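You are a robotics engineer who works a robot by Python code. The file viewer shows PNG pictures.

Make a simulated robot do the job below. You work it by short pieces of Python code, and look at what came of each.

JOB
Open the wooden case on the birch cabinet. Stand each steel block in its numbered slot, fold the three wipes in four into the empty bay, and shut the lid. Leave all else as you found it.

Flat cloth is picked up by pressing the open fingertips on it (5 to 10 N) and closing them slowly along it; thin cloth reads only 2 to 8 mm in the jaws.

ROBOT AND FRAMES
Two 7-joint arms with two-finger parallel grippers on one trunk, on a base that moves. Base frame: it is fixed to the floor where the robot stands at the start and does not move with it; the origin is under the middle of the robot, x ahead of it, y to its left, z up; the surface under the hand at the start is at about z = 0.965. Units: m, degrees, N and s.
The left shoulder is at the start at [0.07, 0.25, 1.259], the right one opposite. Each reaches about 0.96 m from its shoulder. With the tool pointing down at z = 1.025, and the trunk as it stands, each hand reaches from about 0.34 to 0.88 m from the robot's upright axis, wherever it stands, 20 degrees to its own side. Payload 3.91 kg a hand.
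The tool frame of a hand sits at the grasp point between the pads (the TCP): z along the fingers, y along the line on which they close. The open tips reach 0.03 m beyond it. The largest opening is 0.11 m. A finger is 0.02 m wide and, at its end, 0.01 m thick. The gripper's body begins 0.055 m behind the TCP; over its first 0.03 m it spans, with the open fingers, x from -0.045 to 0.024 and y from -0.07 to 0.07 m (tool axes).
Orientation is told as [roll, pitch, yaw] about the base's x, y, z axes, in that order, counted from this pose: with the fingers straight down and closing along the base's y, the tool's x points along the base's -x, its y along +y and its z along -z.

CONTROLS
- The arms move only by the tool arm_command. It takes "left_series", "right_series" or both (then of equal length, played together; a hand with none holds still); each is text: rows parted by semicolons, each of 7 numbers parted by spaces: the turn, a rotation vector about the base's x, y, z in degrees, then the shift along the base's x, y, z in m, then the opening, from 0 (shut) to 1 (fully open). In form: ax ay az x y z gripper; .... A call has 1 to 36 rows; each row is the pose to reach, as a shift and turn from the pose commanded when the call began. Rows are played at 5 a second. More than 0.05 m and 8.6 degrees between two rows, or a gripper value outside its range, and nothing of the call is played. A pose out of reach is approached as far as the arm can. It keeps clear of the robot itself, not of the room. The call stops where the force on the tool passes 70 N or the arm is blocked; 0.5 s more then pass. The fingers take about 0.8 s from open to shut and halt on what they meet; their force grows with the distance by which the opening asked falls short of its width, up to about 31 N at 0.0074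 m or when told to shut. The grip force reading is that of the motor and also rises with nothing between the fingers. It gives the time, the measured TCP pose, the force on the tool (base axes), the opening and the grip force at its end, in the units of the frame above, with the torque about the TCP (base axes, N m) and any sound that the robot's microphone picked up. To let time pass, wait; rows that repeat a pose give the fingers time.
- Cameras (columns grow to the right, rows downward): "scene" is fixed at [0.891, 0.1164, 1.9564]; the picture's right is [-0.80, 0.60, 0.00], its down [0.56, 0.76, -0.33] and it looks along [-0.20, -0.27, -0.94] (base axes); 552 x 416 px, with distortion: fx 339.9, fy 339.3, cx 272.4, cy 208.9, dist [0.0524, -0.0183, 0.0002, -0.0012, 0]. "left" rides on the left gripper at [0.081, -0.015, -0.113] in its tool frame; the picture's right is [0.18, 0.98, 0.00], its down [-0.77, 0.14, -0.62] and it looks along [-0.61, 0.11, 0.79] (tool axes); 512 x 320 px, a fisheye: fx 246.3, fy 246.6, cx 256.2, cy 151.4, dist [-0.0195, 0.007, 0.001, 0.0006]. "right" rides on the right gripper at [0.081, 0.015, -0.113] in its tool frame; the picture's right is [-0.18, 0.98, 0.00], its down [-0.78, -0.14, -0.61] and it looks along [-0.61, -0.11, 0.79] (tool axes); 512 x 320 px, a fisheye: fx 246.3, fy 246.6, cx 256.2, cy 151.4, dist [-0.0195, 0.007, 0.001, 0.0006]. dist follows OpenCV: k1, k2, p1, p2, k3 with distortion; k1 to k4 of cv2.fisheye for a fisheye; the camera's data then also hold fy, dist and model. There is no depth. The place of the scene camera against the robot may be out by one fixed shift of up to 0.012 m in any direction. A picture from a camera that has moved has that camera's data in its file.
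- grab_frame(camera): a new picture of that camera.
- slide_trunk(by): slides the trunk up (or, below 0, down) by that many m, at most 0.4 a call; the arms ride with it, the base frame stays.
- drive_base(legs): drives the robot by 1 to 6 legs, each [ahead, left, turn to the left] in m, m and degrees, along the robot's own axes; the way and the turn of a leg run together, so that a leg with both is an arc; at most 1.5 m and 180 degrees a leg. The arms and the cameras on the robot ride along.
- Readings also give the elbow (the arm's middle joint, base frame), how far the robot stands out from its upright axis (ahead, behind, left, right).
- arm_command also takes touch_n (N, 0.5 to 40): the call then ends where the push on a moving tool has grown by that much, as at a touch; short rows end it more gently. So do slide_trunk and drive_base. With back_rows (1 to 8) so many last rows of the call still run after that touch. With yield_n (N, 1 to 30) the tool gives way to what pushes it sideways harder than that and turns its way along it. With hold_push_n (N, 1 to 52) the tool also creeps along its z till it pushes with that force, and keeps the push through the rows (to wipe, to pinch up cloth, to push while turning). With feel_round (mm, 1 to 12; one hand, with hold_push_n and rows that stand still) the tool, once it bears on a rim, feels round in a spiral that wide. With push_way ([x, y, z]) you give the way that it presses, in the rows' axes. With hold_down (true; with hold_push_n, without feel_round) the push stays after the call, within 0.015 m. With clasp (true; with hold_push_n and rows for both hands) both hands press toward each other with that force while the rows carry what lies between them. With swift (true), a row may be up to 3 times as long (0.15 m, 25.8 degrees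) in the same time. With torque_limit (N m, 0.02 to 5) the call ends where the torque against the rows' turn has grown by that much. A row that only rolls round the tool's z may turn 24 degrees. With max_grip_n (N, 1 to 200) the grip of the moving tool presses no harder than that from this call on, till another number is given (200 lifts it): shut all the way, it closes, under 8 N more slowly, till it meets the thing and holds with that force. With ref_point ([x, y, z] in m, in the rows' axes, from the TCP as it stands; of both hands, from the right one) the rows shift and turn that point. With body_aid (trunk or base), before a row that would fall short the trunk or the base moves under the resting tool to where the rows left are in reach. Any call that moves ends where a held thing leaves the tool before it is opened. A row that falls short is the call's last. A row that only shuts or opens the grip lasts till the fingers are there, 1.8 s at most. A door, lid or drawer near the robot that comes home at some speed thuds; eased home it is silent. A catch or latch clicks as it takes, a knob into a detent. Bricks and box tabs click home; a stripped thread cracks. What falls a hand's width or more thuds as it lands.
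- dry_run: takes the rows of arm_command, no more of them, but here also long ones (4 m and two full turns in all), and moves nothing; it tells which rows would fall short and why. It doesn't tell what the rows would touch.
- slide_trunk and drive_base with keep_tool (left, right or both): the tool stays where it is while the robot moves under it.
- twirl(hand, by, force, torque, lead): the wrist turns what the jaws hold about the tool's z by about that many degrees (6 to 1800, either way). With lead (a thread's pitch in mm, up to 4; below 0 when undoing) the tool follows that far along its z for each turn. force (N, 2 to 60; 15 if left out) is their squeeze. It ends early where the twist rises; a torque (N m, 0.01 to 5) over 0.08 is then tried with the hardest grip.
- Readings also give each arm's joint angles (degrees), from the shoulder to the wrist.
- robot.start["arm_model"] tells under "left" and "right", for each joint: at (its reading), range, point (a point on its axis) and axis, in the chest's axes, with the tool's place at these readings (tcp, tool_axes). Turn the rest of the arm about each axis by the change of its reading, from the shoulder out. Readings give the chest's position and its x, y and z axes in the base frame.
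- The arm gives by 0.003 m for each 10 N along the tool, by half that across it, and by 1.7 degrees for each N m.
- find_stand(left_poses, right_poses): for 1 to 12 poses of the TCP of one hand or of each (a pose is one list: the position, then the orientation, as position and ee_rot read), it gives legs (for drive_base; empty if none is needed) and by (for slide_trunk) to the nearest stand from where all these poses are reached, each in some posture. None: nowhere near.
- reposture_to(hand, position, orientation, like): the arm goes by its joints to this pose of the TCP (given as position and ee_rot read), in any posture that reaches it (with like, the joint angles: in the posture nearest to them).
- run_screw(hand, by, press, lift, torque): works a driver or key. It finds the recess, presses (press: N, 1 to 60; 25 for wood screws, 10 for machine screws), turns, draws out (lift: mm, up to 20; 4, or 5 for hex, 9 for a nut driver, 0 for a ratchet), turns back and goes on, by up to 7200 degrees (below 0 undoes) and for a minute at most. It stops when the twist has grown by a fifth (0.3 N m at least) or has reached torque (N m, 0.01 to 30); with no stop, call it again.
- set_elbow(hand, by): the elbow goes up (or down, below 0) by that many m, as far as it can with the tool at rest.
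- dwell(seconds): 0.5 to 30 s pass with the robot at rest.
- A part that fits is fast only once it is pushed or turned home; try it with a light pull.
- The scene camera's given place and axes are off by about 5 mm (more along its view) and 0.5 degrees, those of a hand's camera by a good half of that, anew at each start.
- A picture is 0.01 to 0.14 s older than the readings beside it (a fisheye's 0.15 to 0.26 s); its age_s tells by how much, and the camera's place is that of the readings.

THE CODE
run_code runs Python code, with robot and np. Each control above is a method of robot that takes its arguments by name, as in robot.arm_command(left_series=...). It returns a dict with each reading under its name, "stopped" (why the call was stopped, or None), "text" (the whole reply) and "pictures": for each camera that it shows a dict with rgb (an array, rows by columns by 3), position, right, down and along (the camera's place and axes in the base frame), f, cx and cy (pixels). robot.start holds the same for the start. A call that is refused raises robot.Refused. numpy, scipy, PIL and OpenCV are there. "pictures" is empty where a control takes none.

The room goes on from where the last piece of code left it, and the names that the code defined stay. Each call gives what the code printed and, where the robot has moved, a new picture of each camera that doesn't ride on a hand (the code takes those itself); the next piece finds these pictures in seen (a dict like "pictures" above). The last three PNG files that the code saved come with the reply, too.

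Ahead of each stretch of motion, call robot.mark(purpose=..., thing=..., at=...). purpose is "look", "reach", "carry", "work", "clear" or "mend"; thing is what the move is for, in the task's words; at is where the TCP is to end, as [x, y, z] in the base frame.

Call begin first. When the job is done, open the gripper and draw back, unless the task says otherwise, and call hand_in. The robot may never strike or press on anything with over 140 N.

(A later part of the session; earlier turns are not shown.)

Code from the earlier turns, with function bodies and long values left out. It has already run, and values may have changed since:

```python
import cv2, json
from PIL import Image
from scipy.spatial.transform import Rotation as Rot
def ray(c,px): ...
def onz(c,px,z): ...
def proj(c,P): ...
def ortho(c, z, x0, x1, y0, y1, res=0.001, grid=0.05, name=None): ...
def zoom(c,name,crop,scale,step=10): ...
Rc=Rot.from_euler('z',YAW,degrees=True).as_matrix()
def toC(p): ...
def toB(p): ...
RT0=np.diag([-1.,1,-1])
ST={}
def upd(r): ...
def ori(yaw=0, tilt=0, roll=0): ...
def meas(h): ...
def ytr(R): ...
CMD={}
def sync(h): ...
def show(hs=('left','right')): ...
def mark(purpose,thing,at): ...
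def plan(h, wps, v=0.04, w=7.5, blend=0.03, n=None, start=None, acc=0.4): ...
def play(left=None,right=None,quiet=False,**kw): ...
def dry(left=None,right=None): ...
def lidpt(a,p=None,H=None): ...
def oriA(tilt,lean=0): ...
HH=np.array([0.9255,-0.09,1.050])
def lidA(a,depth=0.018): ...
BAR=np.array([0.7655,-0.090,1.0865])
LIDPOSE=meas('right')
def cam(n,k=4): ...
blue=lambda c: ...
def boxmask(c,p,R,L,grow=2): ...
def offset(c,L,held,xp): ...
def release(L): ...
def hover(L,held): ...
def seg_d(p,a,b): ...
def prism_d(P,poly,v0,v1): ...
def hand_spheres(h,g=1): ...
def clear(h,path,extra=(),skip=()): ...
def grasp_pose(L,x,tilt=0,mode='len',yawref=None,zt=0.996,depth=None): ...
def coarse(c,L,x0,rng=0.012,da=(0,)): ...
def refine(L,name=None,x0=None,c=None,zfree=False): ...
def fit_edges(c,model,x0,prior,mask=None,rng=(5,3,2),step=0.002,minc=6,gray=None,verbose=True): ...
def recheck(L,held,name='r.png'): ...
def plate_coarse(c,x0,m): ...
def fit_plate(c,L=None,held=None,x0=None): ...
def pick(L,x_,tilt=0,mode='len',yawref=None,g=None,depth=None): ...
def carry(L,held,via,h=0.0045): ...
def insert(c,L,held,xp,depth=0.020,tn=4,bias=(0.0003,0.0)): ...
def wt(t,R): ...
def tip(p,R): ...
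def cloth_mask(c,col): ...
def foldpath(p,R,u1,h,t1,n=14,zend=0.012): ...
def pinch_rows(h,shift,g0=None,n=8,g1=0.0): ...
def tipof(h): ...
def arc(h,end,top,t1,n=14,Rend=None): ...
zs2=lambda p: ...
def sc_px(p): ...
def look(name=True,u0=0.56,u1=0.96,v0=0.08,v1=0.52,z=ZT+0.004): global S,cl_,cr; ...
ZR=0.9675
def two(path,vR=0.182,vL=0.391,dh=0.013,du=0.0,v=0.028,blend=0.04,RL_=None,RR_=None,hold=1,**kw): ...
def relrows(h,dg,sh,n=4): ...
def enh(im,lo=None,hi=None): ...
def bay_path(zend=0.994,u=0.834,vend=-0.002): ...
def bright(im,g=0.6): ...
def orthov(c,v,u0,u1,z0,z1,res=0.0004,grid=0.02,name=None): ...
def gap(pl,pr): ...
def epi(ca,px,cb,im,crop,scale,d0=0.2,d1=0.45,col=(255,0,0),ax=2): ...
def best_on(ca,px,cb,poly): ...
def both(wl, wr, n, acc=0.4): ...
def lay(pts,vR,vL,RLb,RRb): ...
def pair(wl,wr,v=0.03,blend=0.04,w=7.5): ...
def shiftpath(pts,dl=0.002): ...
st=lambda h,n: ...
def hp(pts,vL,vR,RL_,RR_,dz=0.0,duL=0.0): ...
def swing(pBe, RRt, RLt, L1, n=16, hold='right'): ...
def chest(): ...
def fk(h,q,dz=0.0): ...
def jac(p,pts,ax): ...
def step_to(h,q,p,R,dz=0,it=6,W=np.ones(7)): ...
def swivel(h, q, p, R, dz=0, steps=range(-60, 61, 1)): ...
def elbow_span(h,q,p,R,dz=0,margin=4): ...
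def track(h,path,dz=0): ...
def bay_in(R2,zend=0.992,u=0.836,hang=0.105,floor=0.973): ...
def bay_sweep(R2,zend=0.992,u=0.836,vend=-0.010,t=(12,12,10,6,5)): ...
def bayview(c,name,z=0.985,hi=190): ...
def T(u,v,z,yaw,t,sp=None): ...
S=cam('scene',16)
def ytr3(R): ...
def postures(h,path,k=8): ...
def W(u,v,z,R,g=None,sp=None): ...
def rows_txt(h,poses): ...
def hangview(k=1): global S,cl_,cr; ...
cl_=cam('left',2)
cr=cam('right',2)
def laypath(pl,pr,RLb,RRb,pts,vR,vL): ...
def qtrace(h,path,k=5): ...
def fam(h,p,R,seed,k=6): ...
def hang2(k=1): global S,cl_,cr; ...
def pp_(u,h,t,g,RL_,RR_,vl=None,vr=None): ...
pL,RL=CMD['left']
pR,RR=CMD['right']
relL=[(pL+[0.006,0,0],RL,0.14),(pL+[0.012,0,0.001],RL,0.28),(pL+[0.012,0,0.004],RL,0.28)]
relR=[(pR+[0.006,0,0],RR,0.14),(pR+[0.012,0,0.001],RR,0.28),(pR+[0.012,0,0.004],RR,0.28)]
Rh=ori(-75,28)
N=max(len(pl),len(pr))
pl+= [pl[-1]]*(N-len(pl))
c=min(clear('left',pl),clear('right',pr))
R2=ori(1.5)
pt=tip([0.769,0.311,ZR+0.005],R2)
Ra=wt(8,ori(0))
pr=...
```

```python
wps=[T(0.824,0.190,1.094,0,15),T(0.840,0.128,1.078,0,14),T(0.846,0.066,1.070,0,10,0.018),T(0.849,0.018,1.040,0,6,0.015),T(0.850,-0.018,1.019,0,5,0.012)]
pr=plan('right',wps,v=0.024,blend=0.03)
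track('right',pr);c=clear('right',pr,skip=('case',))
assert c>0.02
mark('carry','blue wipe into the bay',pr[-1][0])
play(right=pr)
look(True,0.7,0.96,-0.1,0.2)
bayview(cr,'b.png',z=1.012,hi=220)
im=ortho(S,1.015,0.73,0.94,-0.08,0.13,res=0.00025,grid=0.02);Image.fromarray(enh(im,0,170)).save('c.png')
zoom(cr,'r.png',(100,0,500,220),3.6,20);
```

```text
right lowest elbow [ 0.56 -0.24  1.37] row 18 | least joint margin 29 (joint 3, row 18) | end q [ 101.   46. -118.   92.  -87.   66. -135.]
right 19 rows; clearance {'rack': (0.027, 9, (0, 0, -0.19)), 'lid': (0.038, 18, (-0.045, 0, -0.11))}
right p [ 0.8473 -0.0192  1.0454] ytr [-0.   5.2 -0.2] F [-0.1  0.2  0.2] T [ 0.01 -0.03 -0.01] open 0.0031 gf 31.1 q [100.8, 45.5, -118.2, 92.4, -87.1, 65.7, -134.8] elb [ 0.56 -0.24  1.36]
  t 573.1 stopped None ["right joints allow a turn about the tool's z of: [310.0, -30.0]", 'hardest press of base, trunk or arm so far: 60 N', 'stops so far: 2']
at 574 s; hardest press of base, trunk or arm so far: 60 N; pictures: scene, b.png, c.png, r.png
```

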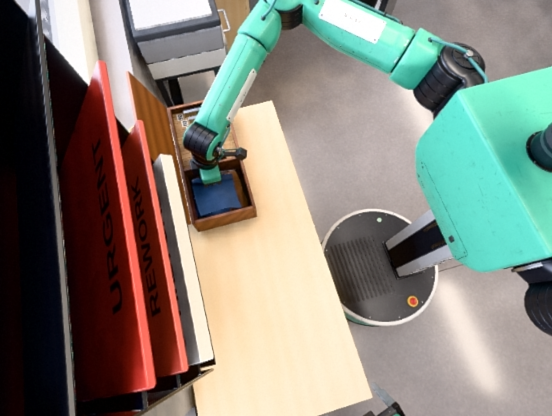

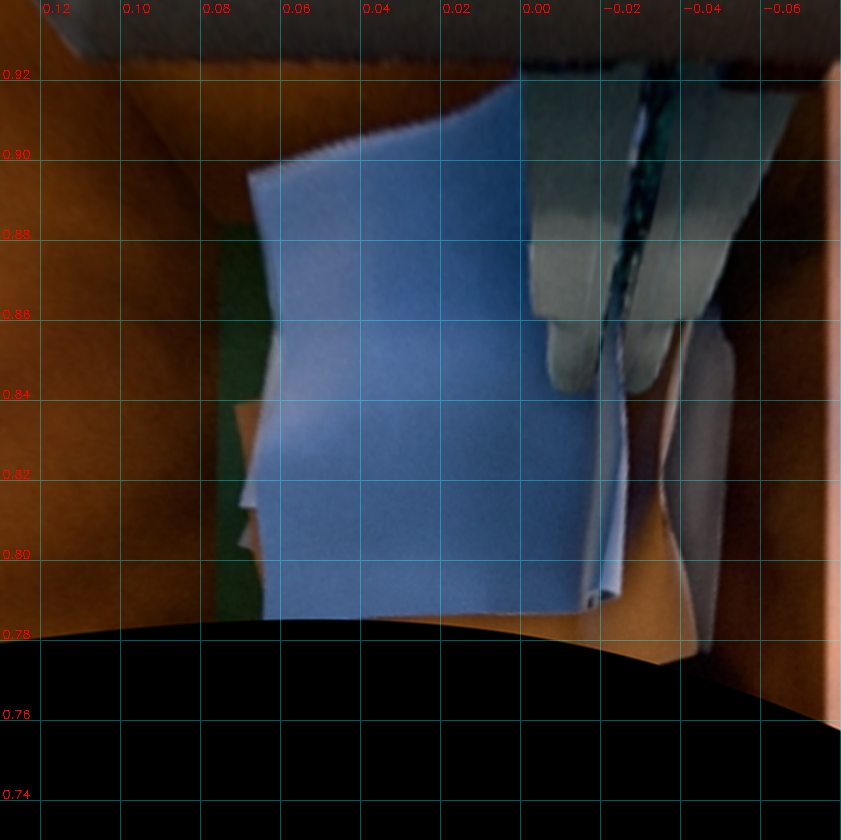

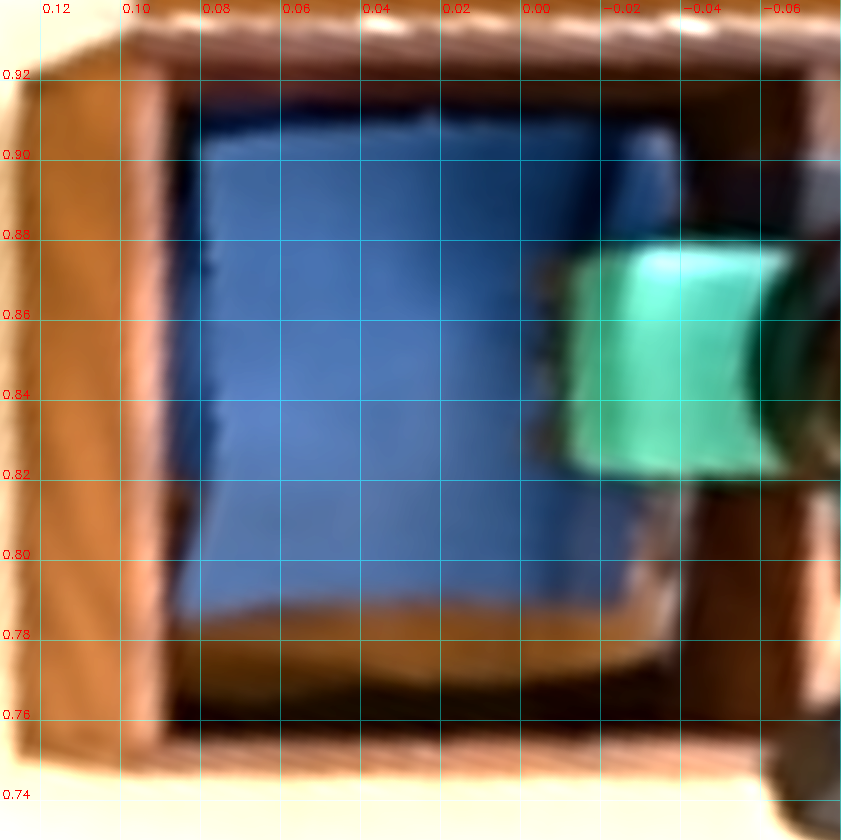

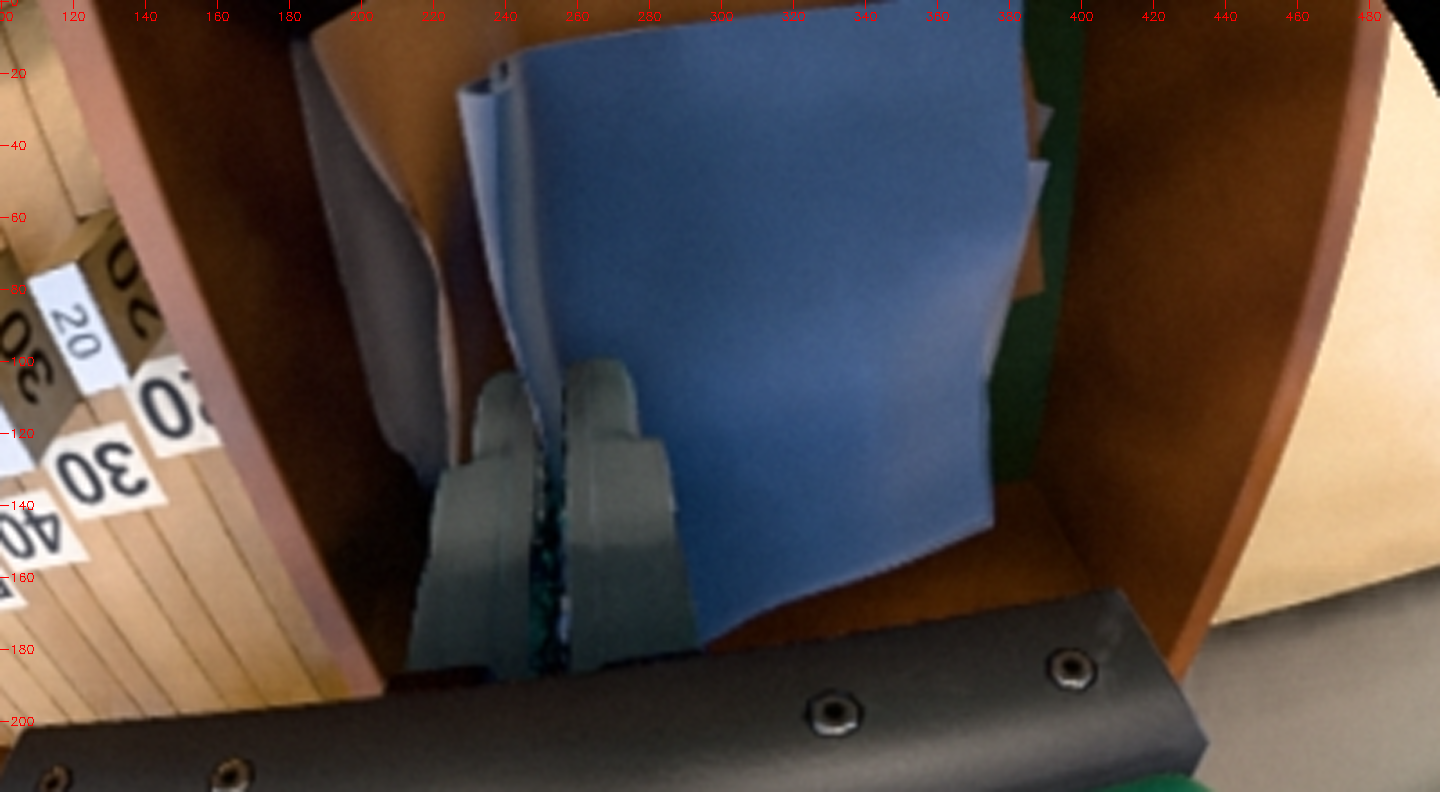

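```python
p,R=CMD['right']
rel=[(p+[0,-0.002,-0.002],R,0.09),(p+[0,-0.004,-0.002],R,0.18),(p+[0,-0.004,0.003],R,0.18)]
Rn=wt(8,ori(-15))
pr=rel+plan('right',[(p+[-0.002,-0.004,0.045],wt(6,ori(0)),0.18,0.02),(tip([0.838,-0.035,1.115],Rn),Rn,0.3)],v=0.025,start=rel[-1])
track('right',pr);c=clear('right',pr,skip=('case',))
assert c>0.02
mark('clear','blue wipe',pr[-1][0])
play(right=pr)
look(True,0.7,0.96,-0.1,0.2)
bayview(cr,'b.png',z=1.02,hi=220)
im=ortho(S,1.02,0.73,0.94,-0.08,0.13,res=0.00025,grid=0.02);Image.fromarray(enh(im,0,170)).save('c.png')
zoom(cr,'r.png',(60,0,460,180),3.8,20);
```

```text
right lowest elbow [ 0.56 -0.24  1.37] row 1 | least joint margin 29 (joint 3, row 1) | end q [ 111.   51. -116.   98.  -84.   73. -121.]
right 9 rows; clearance {'lid': (0.038, 1, (-0.045, 0, -0.11))}
right p [ 0.8341 -0.0365  1.1411] ytr [-15.3   7.7   1.9] F [-0.1  0.1  0.6] T [-0.01 -0.   -0.02] open 0.0335 gf 0.1 q [110.4, 50.7, -116.4, 98.0, -84.5, 72.5, -120.4] elb [ 0.52 -0.27  1.4 ]
  t 576.1 stopped None ["right joints allow a turn about the tool's z of: [290.0, -50.0]", 'hardest press of base, trunk or arm so far: 60 N', 'stops so far: 2']
at 576 s; hardest press of base, trunk or arm so far: 60 N; pictures: scene, b.png, c.png, r.png
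```

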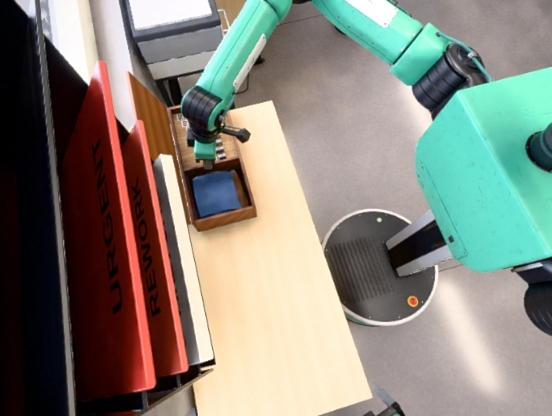

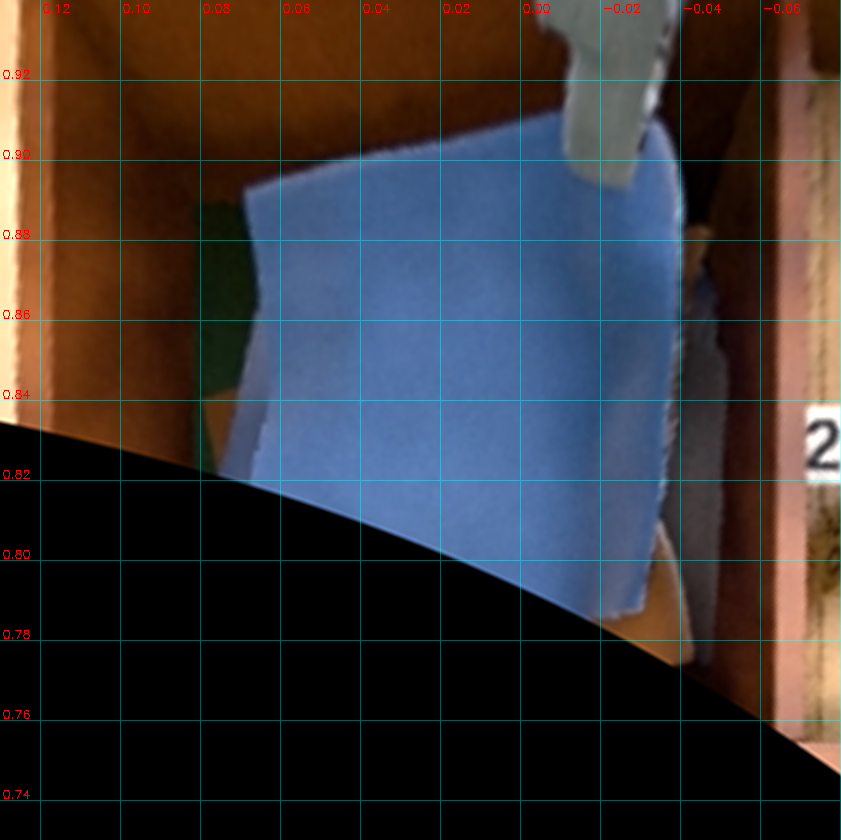

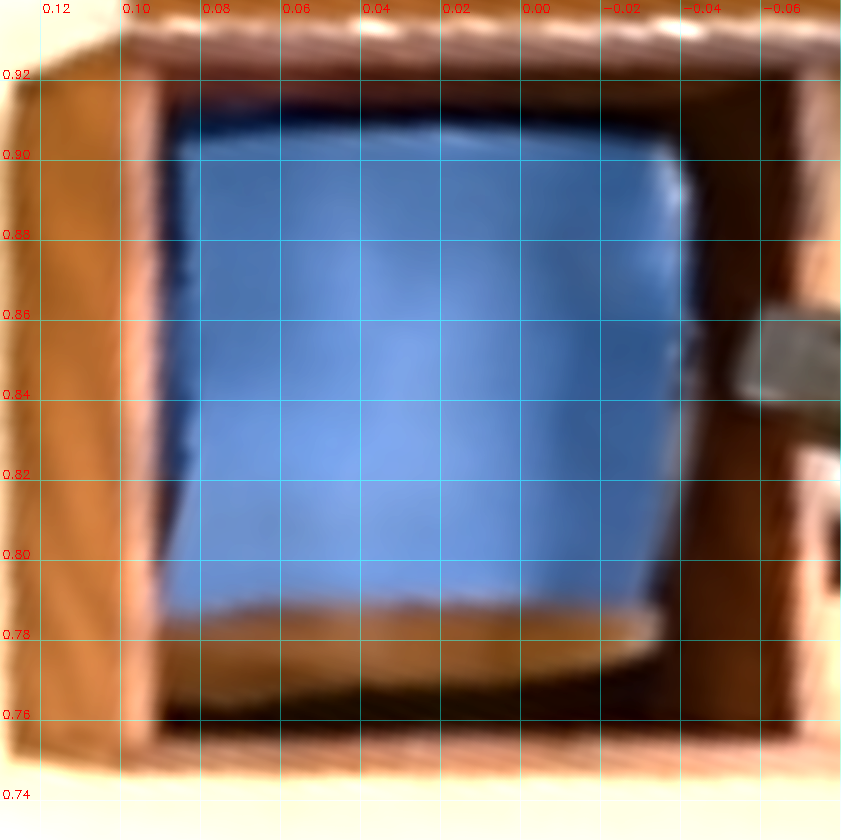

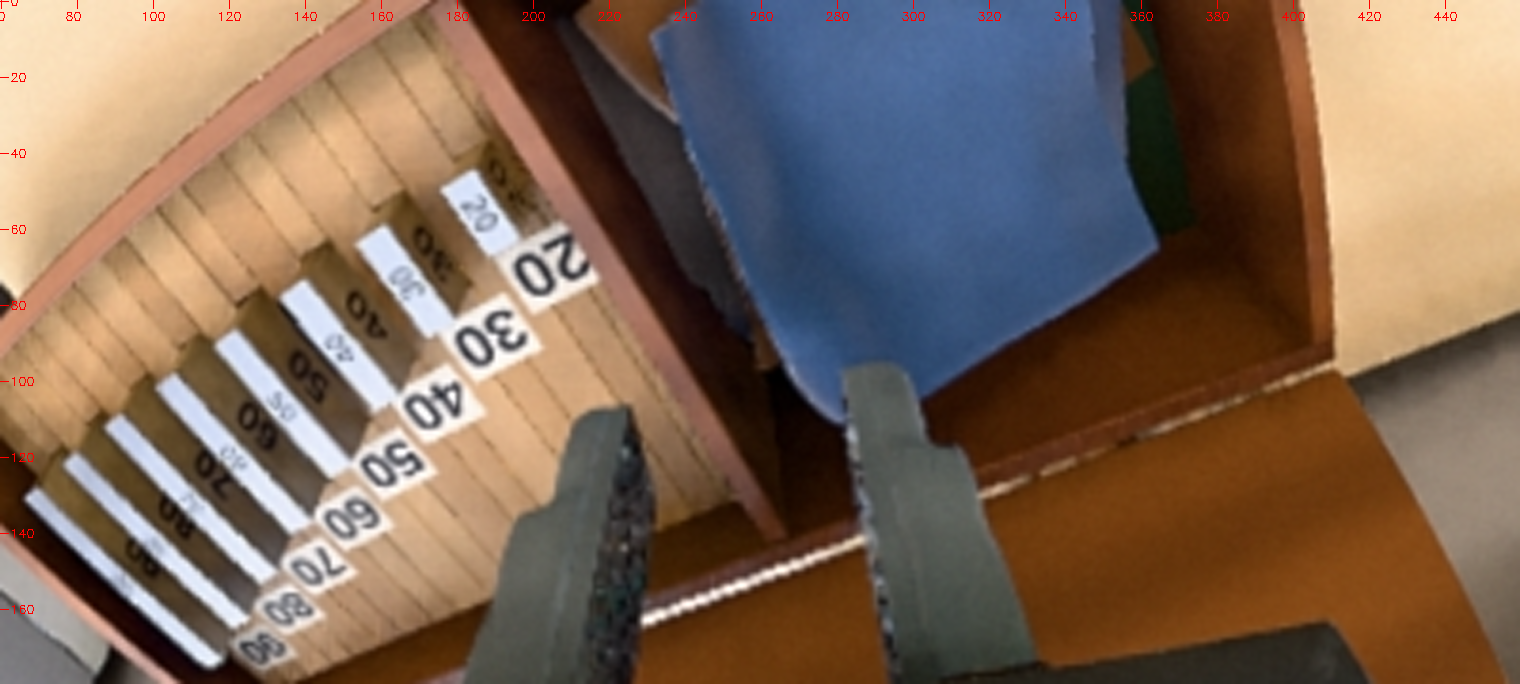

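```python
print(LIDPOSE[0],ytr(LIDPOSE[1]).round(1),HH,BAR)
pL,RLd=LIDPOSE[0],LIDPOSE[1]
b=pL+0.018*RLd[:,2];print('bar',b.round(4))
for a in (95,98,101,104): print(a,lidpt(a,BAR).round(4),lidA(a)[0].round(4),ytr(lidA(a)[1]).round(1))
Ra=oriA(2,26);Rb=oriA(12,20)
pa=b+[.002,-.008,.022]-0.018*Ra[:,2];pb=b+[-.002,-.012,.062]-0.018*Rb[:,2]
print(pa.round(3),pb.round(3),ytr(Ra).round(1),ytr(Rb).round(1),Ra[:,2].round(2),Rb[:,2].round(2))
R0_=oriA(20,12)
app=plan('right',[([0.85,-0.09,1.22],ori(-60,0),0.2),([0.90,-0.13,1.278],R0_,0.16),(pb+[0,0,.004],Rb,0.16,0.025),(pa,Ra,0.16,0.014)],v=0.03,blend=0.03)
track('right',app);clear('right',app);dry(right=app+[(pL,RLd,0.16)])
zoom(S,'s.png',(110,55,270,240),6,20);
```

```text
[ 0.994  -0.0985  1.2166] [-92.6 -26.9  -3.9] [ 0.9255 -0.09    1.05  ] [ 0.7655 -0.09    1.0865]
bar [ 0.9931 -0.0903  1.2006]
95 [ 0.9758 -0.09    1.2062] [ 0.9761 -0.0978  1.2224] [-90.5 -25.6  -1.2]
98 [ 0.9839 -0.09    1.2034] [ 0.9845 -0.098   1.2195] [-91.1 -26.4  -2.5]
101 [ 0.9919 -0.09    1.2001] [ 0.9929 -0.0982  1.2161] [-91.9 -26.9  -4.3]
104 [ 0.9996 -0.09    1.1964] [ 1.0014 -0.0982  1.2124] [-93.1 -26.8  -7. ]
[ 0.995 -0.106  1.239] [ 0.988 -0.108  1.279] [-89.  -26.    2.2] [-85.7 -19.5  12.7] [ 0.03  0.44 -0.9 ] [ 0.2   0.34 -0.92]
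right lowest elbow [ 0.62 -0.16  1.39] row 18 | least joint margin 23 (joint 6, row 18) | end q [ 102.   31. -106.   32.  -51.   92.  -90.]
right 19 rows; clearance {'wall': (0.036, 18, (0.081, 0.015, -0.113)), 'lid': (0.044, 3, (-0.043, 0.07, -0.057))}
every row is in reach
at 576 s; hardest press of base, trunk or arm so far: 60 N; pictures: scene, s.png
```

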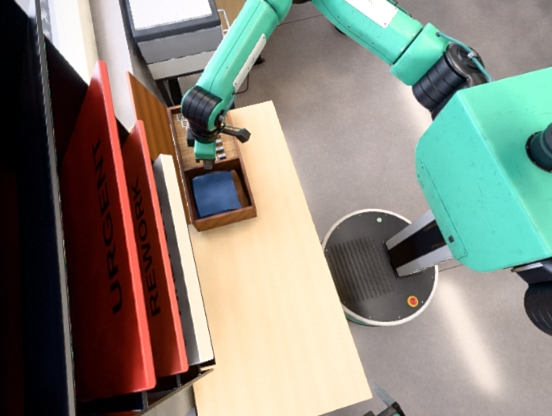

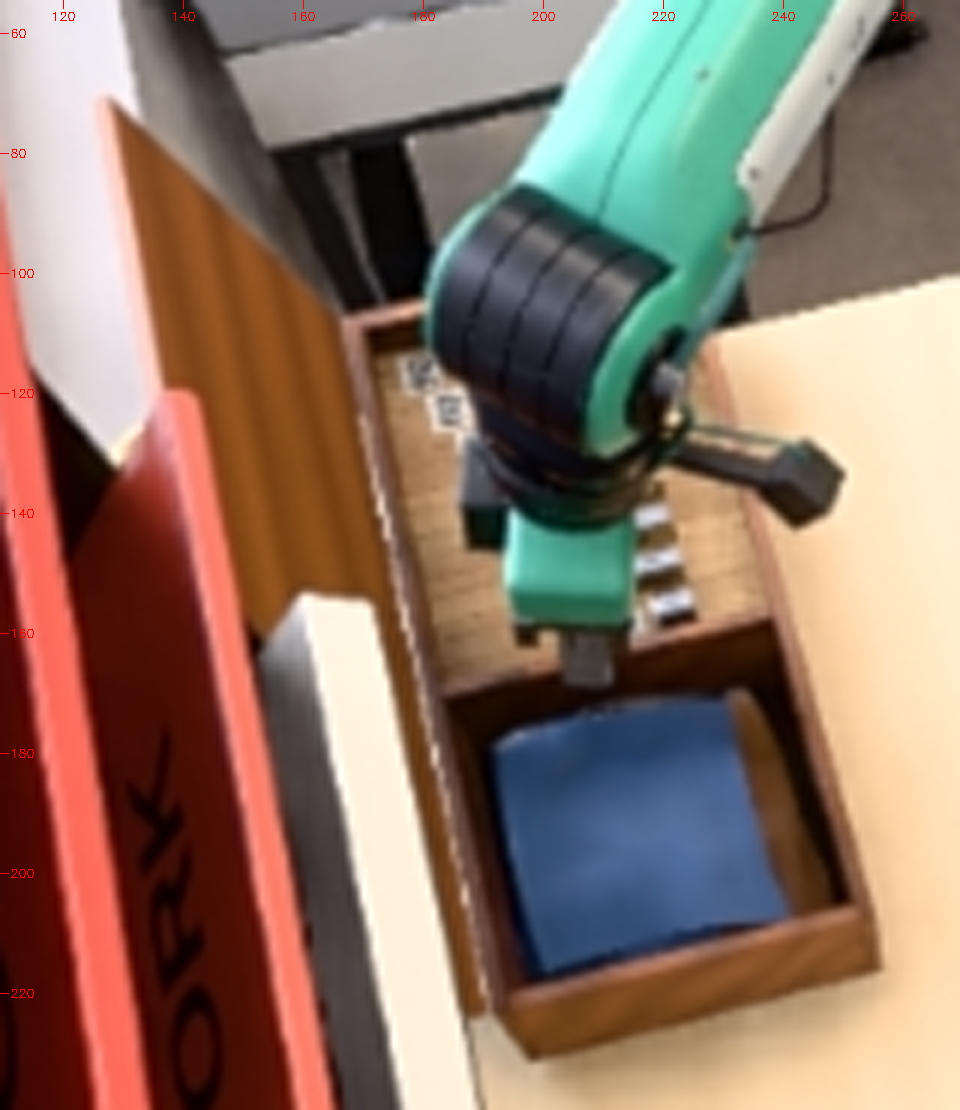

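```python
app=plan('right',[([0.85,-0.09,1.22],ori(-60,0),0.2),([0.90,-0.13,1.278],R0_,0.16),(pb+[0,0,.004],Rb,0.16,0.025),(pa+[0,0,0.004],Ra,0.16,0.014)],v=0.03,blend=0.03)
mark('reach','lid handle',pL)
play(right=app)
cr=cam('right',4)
im=np.ascontiguousarray(zoom(cr,None,(150,0,370,200),6,20))
for dv in np.arange(-0.04,0.041,0.01):
    q=(proj(cr,b+[0,dv,0])-[150,0]+0.5)*6;cv2.circle(im,tuple(q.astype(int)),4,(255,0,0),1)
Image.fromarray(im).save('r.png')
```

```text
right p [ 0.9927 -0.111   1.2551] ytr [-89.  -26.4   2.5] F [ 4.5 -7.6 32.1] T [-0.    0.4   0.26] open 0.0167 gf 0.2 q [102.2, 30.8, -104.4, 29.0, -51.3, 93.8, -91.1] elb [ 0.62 -0.16  1.39]
  t 580.2 stopped None ["right joints allow a turn about the tool's z of: [270.0, -80.0]", 'hardest press of base, trunk or arm so far: 60 N', 'stops so far: 2']
at 580 s; hardest press of base, trunk or arm so far: 60 N; pictures: scene, r.png
```

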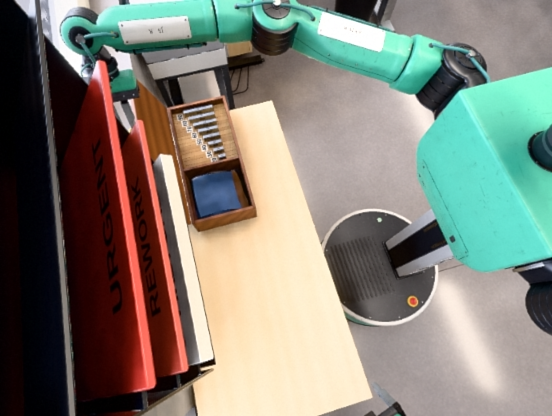

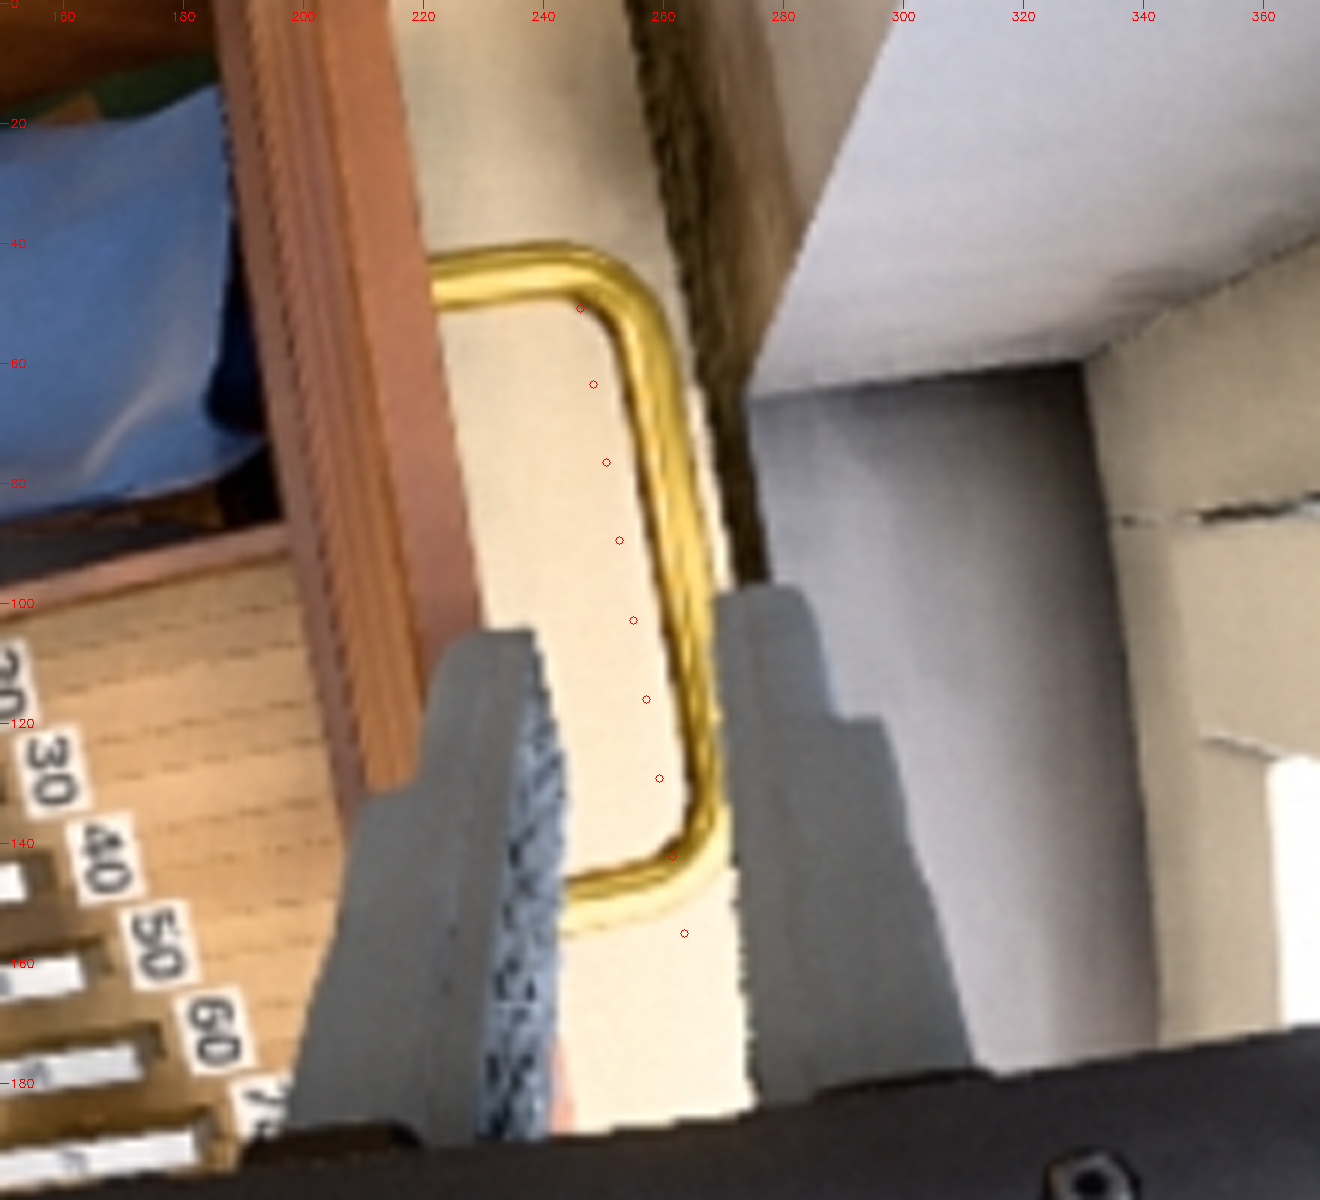

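```python
p,R=CMD['right']
mark('mend','lid: lift the finger off its edge',p+[0,-0.004,0.02])
play(right=[(p+[0,-0.002,0.012],R,0.16),(p+[0.001,-0.004,0.02],R,0.16)])
cr1=cr;cr=cam('right',4)
im=np.ascontiguousarray(zoom(cr,None,(150,0,370,200),6,20))
for dv in np.arange(-0.04,0.041,0.01):
    q=(proj(cr,b+[0,dv,0])-[150,0]+0.5)*6;cv2.circle(im,tuple(q.astype(int)),4,(255,0,0),1)
Image.fromarray(im).save('r.png')
```

```text
right p [ 0.9963 -0.1109  1.2584] ytr [-89.  -26.    2.2] F [ 0.1 -0.2  0.3] T [-0.02  0.   -0.01] open 0.0174 gf 0.1 q [102.6, 30.2, -104.2, 28.2, -51.8, 94.7, -91.1] elb [ 0.62 -0.16  1.39]
  t 581.9 stopped None ["right joints allow a turn about the tool's z of: [270.0, -80.0]", 'hardest press of base, trunk or arm so far: 60 N', 'stops so far: 2']
at 582 s; hardest press of base, trunk or arm so far: 60 N; pictures: scene, r.png
```

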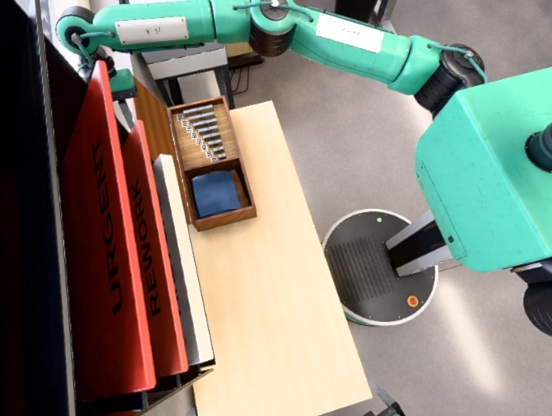

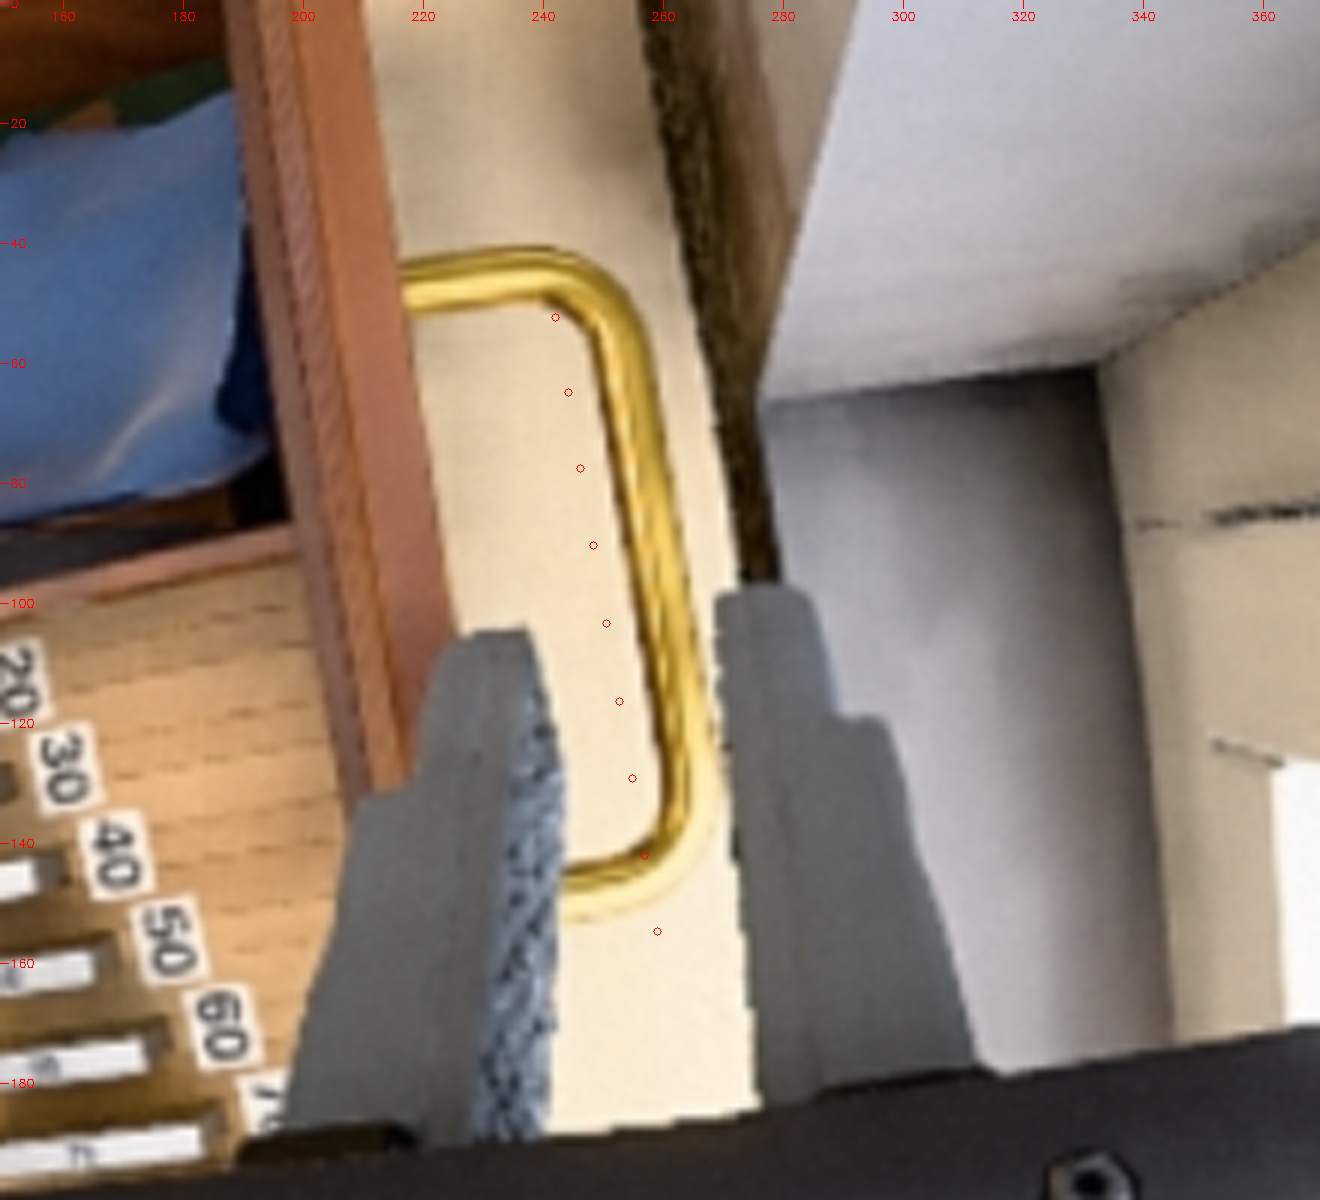

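```python
def bar_angle(c,pxs):
    best=None
    for a in np.arange(95,112,0.1):
        P=lidpt(a,BAR);e=0
        for px in pxs:
            d=ray(c,px);o=np.array(c['position']);n=np.cross(d,[0,1,0]);n/=np.linalg.norm(n);e+=((P-o)@n)**2
        if best is None or e<best[0]: best=(e,a,P)
    return best
e,a0,P=bar_angle(cr,[(254.5,70),(258,95),(262,120)]);print(a0,P.round(4),np.sqrt(e/3))
for px in [(222,80),(225.5,104),(216,45)]: print('lid outer edge',onz(cr,px,1.2235).round(4))
for px in [(230,46),(250,148)]: print('legs',onz(cr,px,1.2).round(4))
p,R=meas('right')
for s in (-1,1): print('finger',s,(p+R@np.array([0,s*0.0087,0.03])).round(4),(p+R@np.array([0,s*0.0187,0.03])).round(4))
for s in (-1,1): print(proj(cr,p+R@np.array([0.01,s*0.0087,0.03])).round(1))
pG,RG=lidA(a0);print(pG.round(4),ytr(RG).round(1))
```

```text
103.99999999999949 [ 0.9996 -0.09    1.1964] 0.0002488537759517692
lid outer edge [ 0.9783 -0.0713  1.2235]
lid outer edge [ 0.978  -0.0878  1.2235]
lid outer edge [ 0.978  -0.0464  1.2235]
legs [ 0.9847 -0.0433  1.2   ]
legs [ 0.987  -0.1241  1.2   ]
finger -1 [ 0.9885 -0.0977  1.2312] [ 0.9785 -0.0977  1.2308]
finger 1 [ 1.0059 -0.0977  1.2318] [ 1.0159 -0.0977  1.2321]
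[239.  102.9]
[266.9  98.3]
[ 1.0014 -0.0982  1.2124] [-93.1 -26.8  -7. ]
at 582 s; hardest press of base, trunk or arm so far: 60 N; pictures: none, as the robot has not moved
```

```python
bar=lidpt(104,BAR);pG,RG=lidA(104)
Rm=oriA(-3,26.5)
wps=[(tip([1.0020,-0.096,1.2235],Rm),Rm,0.155),(tip(bar-0.012*RG[:,2]+[0.0012,0,0],RG),RG,0.155),(tip(bar+0.002*RG[:,2]+[0.0010,0,0],RG),RG,0.15),(pG+[0.0006,0,0],RG,0.125)]
pr=plan('right',wps,v=0.008,w=4,blend=0.005)
track('right',pr);clear('right',pr);dry(right=pr)
print([(q[0]+0.03*q[1][:,2]).round(4) for q in pr])
```

```text
right lowest elbow [ 0.66 -0.08  1.35] row 8 | least joint margin -16 (joint 4, row 2) | end q [  96.   18. -104.    5.  -51.  105.  -98.]
right 9 rows; clearance {'wall': (0.02, 8, (0.081, 0.015, -0.113)), 'lid': (0.03, 8, (-0.043, -0.07, -0.057))}
right hand would fall short: row 3, 4, 5, 6, 7, 8, 9 (row 3: the arm is stretched; short by 0.008 m and 2.0 degrees; no clear posture reaches the last pose from here; it does with the base 0.1 m ahead and 0.0 to the left; it does with the tool turned by [-11.0, -24.0, -14.0] degrees about the base axes; with body_aid the robot looks for a place from which the rows are in reach)
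[array([ 0.9976, -0.0968,  1.2334]), array([ 1.0002, -0.0963,  1.2274]), array([ 1.0018, -0.0959,  1.2211]), array([ 1.002 , -0.0957,  1.2142]), array([ 1.0017, -0.0949,  1.2073]), array([ 1.0012, -0.0923,  1.2009]), array([ 1.0004, -0.0891,  1.1946]), array([ 0.9995, -0.0858,  1.1883]), array([ 0.9991, -0.0846,  1.1858])]
at 582 s; hardest press of base, trunk or arm so far: 60 N; pictures: scene
```

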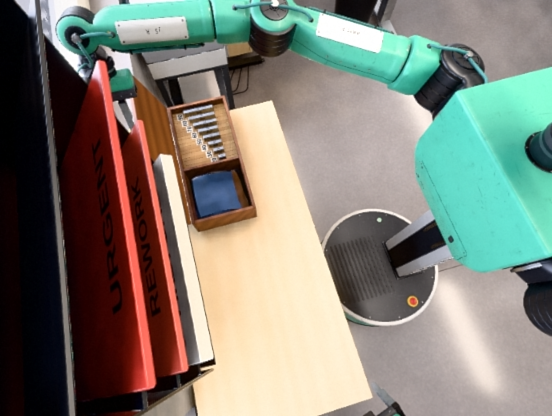

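```python
print([l for l in ST['text'].split('\n') if l.startswith(('robot x','stands out','chest position','trunk'))])
print(toC(ST['chest position']))
S=cam('scene',6)
ortho(S,0.25,0.0,0.75,-0.3,0.75,res=0.001,grid=0.05,name='s.png')
ML=cam('left',4);zoom(ML,'l.png',(0,0,512,220),3,20)
print(robot.find_stand(right_poses=[list(toB(pG))+list(Rot.from_matrix(Rc@RG@RT0.T).as_euler('xyz',degrees=True))]) if False else '')
```

```text
['trunk travel left (down, up): [-0.753, 0.187]', 'robot x, y, heading: [0.2912, 0.19, -21.4]', 'stands out: [0.85, 0.29, 0.72, 0.52]', 'chest position: [0.2951, 0.1875, 1.3169]']
[0.2078 0.2812 1.3169]
at 582 s; hardest press of base, trunk or arm so far: 60 N; pictures: s.png, l.png
```

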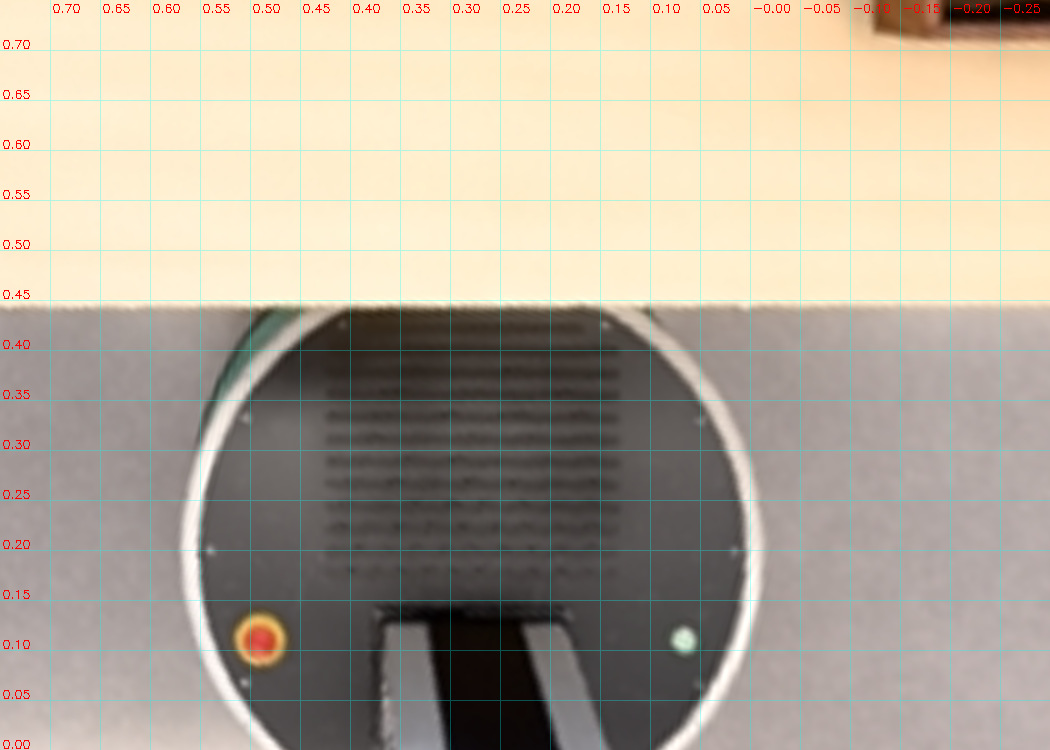

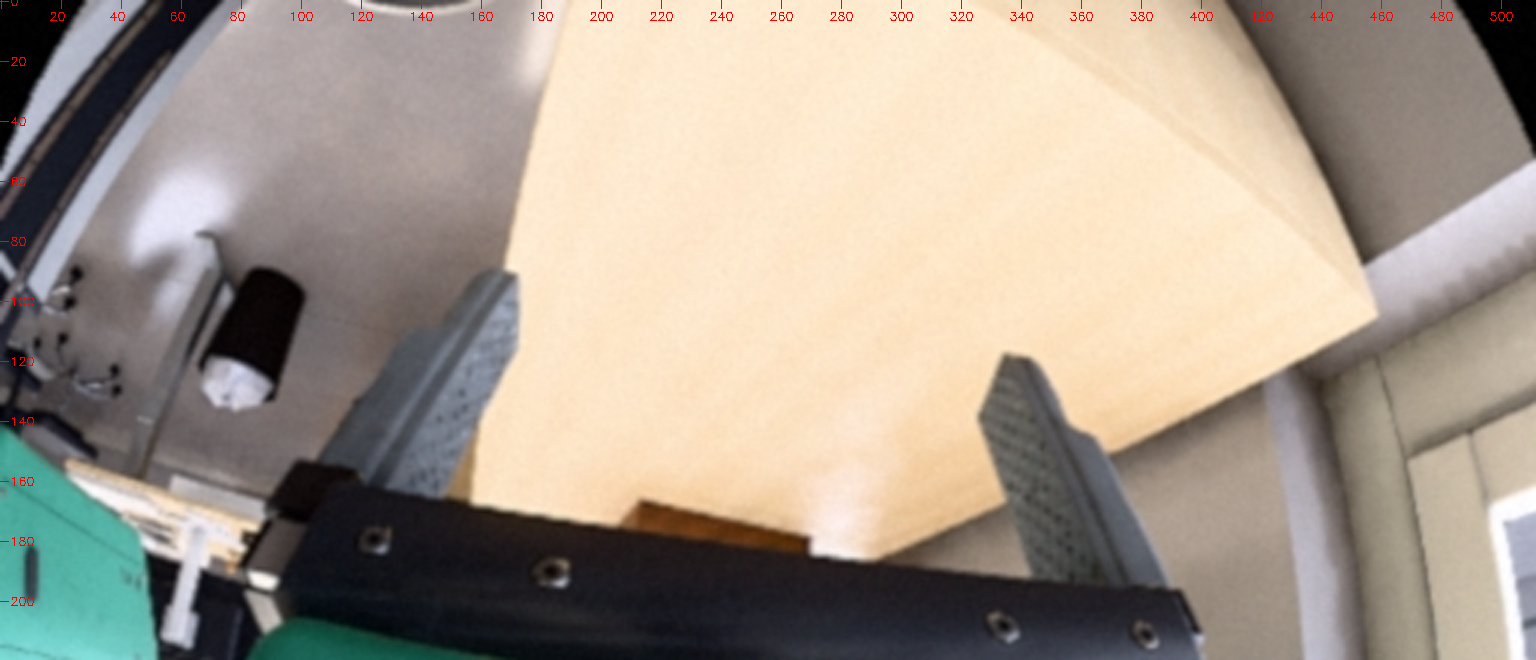

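```python
mark('reach','lid handle',pG)
r=upd(robot.drive_base(legs=[[0.035,0,0]],keep_tool='right'))
show();sync('left');sync('right')
print([l for l in ST['text'].split('\n') if l.startswith(('robot x','stands out','chest position','trunk'))])
cr=cam('right',4)
im=np.ascontiguousarray(zoom(cr,None,(150,0,370,200),6,20))
for dv in np.arange(-0.04,0.041,0.01):
    q=(proj(cr,bar+[0,dv,0])-[150,0]+0.5)*6;cv2.circle(im,tuple(q.astype(int)),4,(255,0,0),1)
Image.fromarray(im).save('r.png')
```

```text
left p [0.6942 0.6299 1.1264] ytr [-75.2  28.    0. ] F [-0.4  0.2 -0.2] T [-0.02 -0.05  0.04] open 0.11 gf 0.2 q [81.1, 85.3, -84.4, 122.9, 105.7, -65.7, -41.7] elb [0.36 0.93 1.31]
right p [ 0.995  -0.1113  1.2581] ytr [-89.1 -26.    2.1] F [-0.4 -0.3  1. ] T [-0.03  0.01 -0.02] open 0.0177 gf 0.4 q [106.0, 39.5, -106.4, 46.5, -51.2, 89.4, -84.2] elb [ 0.62 -0.21  1.4 ]
  t 583.7 stopped None ['hardest press of base, trunk or arm so far: 60 N', 'stops so far: 2']
['trunk travel left (down, up): [-0.753, 0.187]', 'robot x, y, heading: [0.3209, 0.1765, -21.5]', 'stands out: [0.82, 0.29, 0.72, 0.57]', 'chest position: [0.3269, 0.1749, 1.3179]']
at 584 s; hardest press of base, trunk or arm so far: 60 N; pictures: scene, r.png
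```

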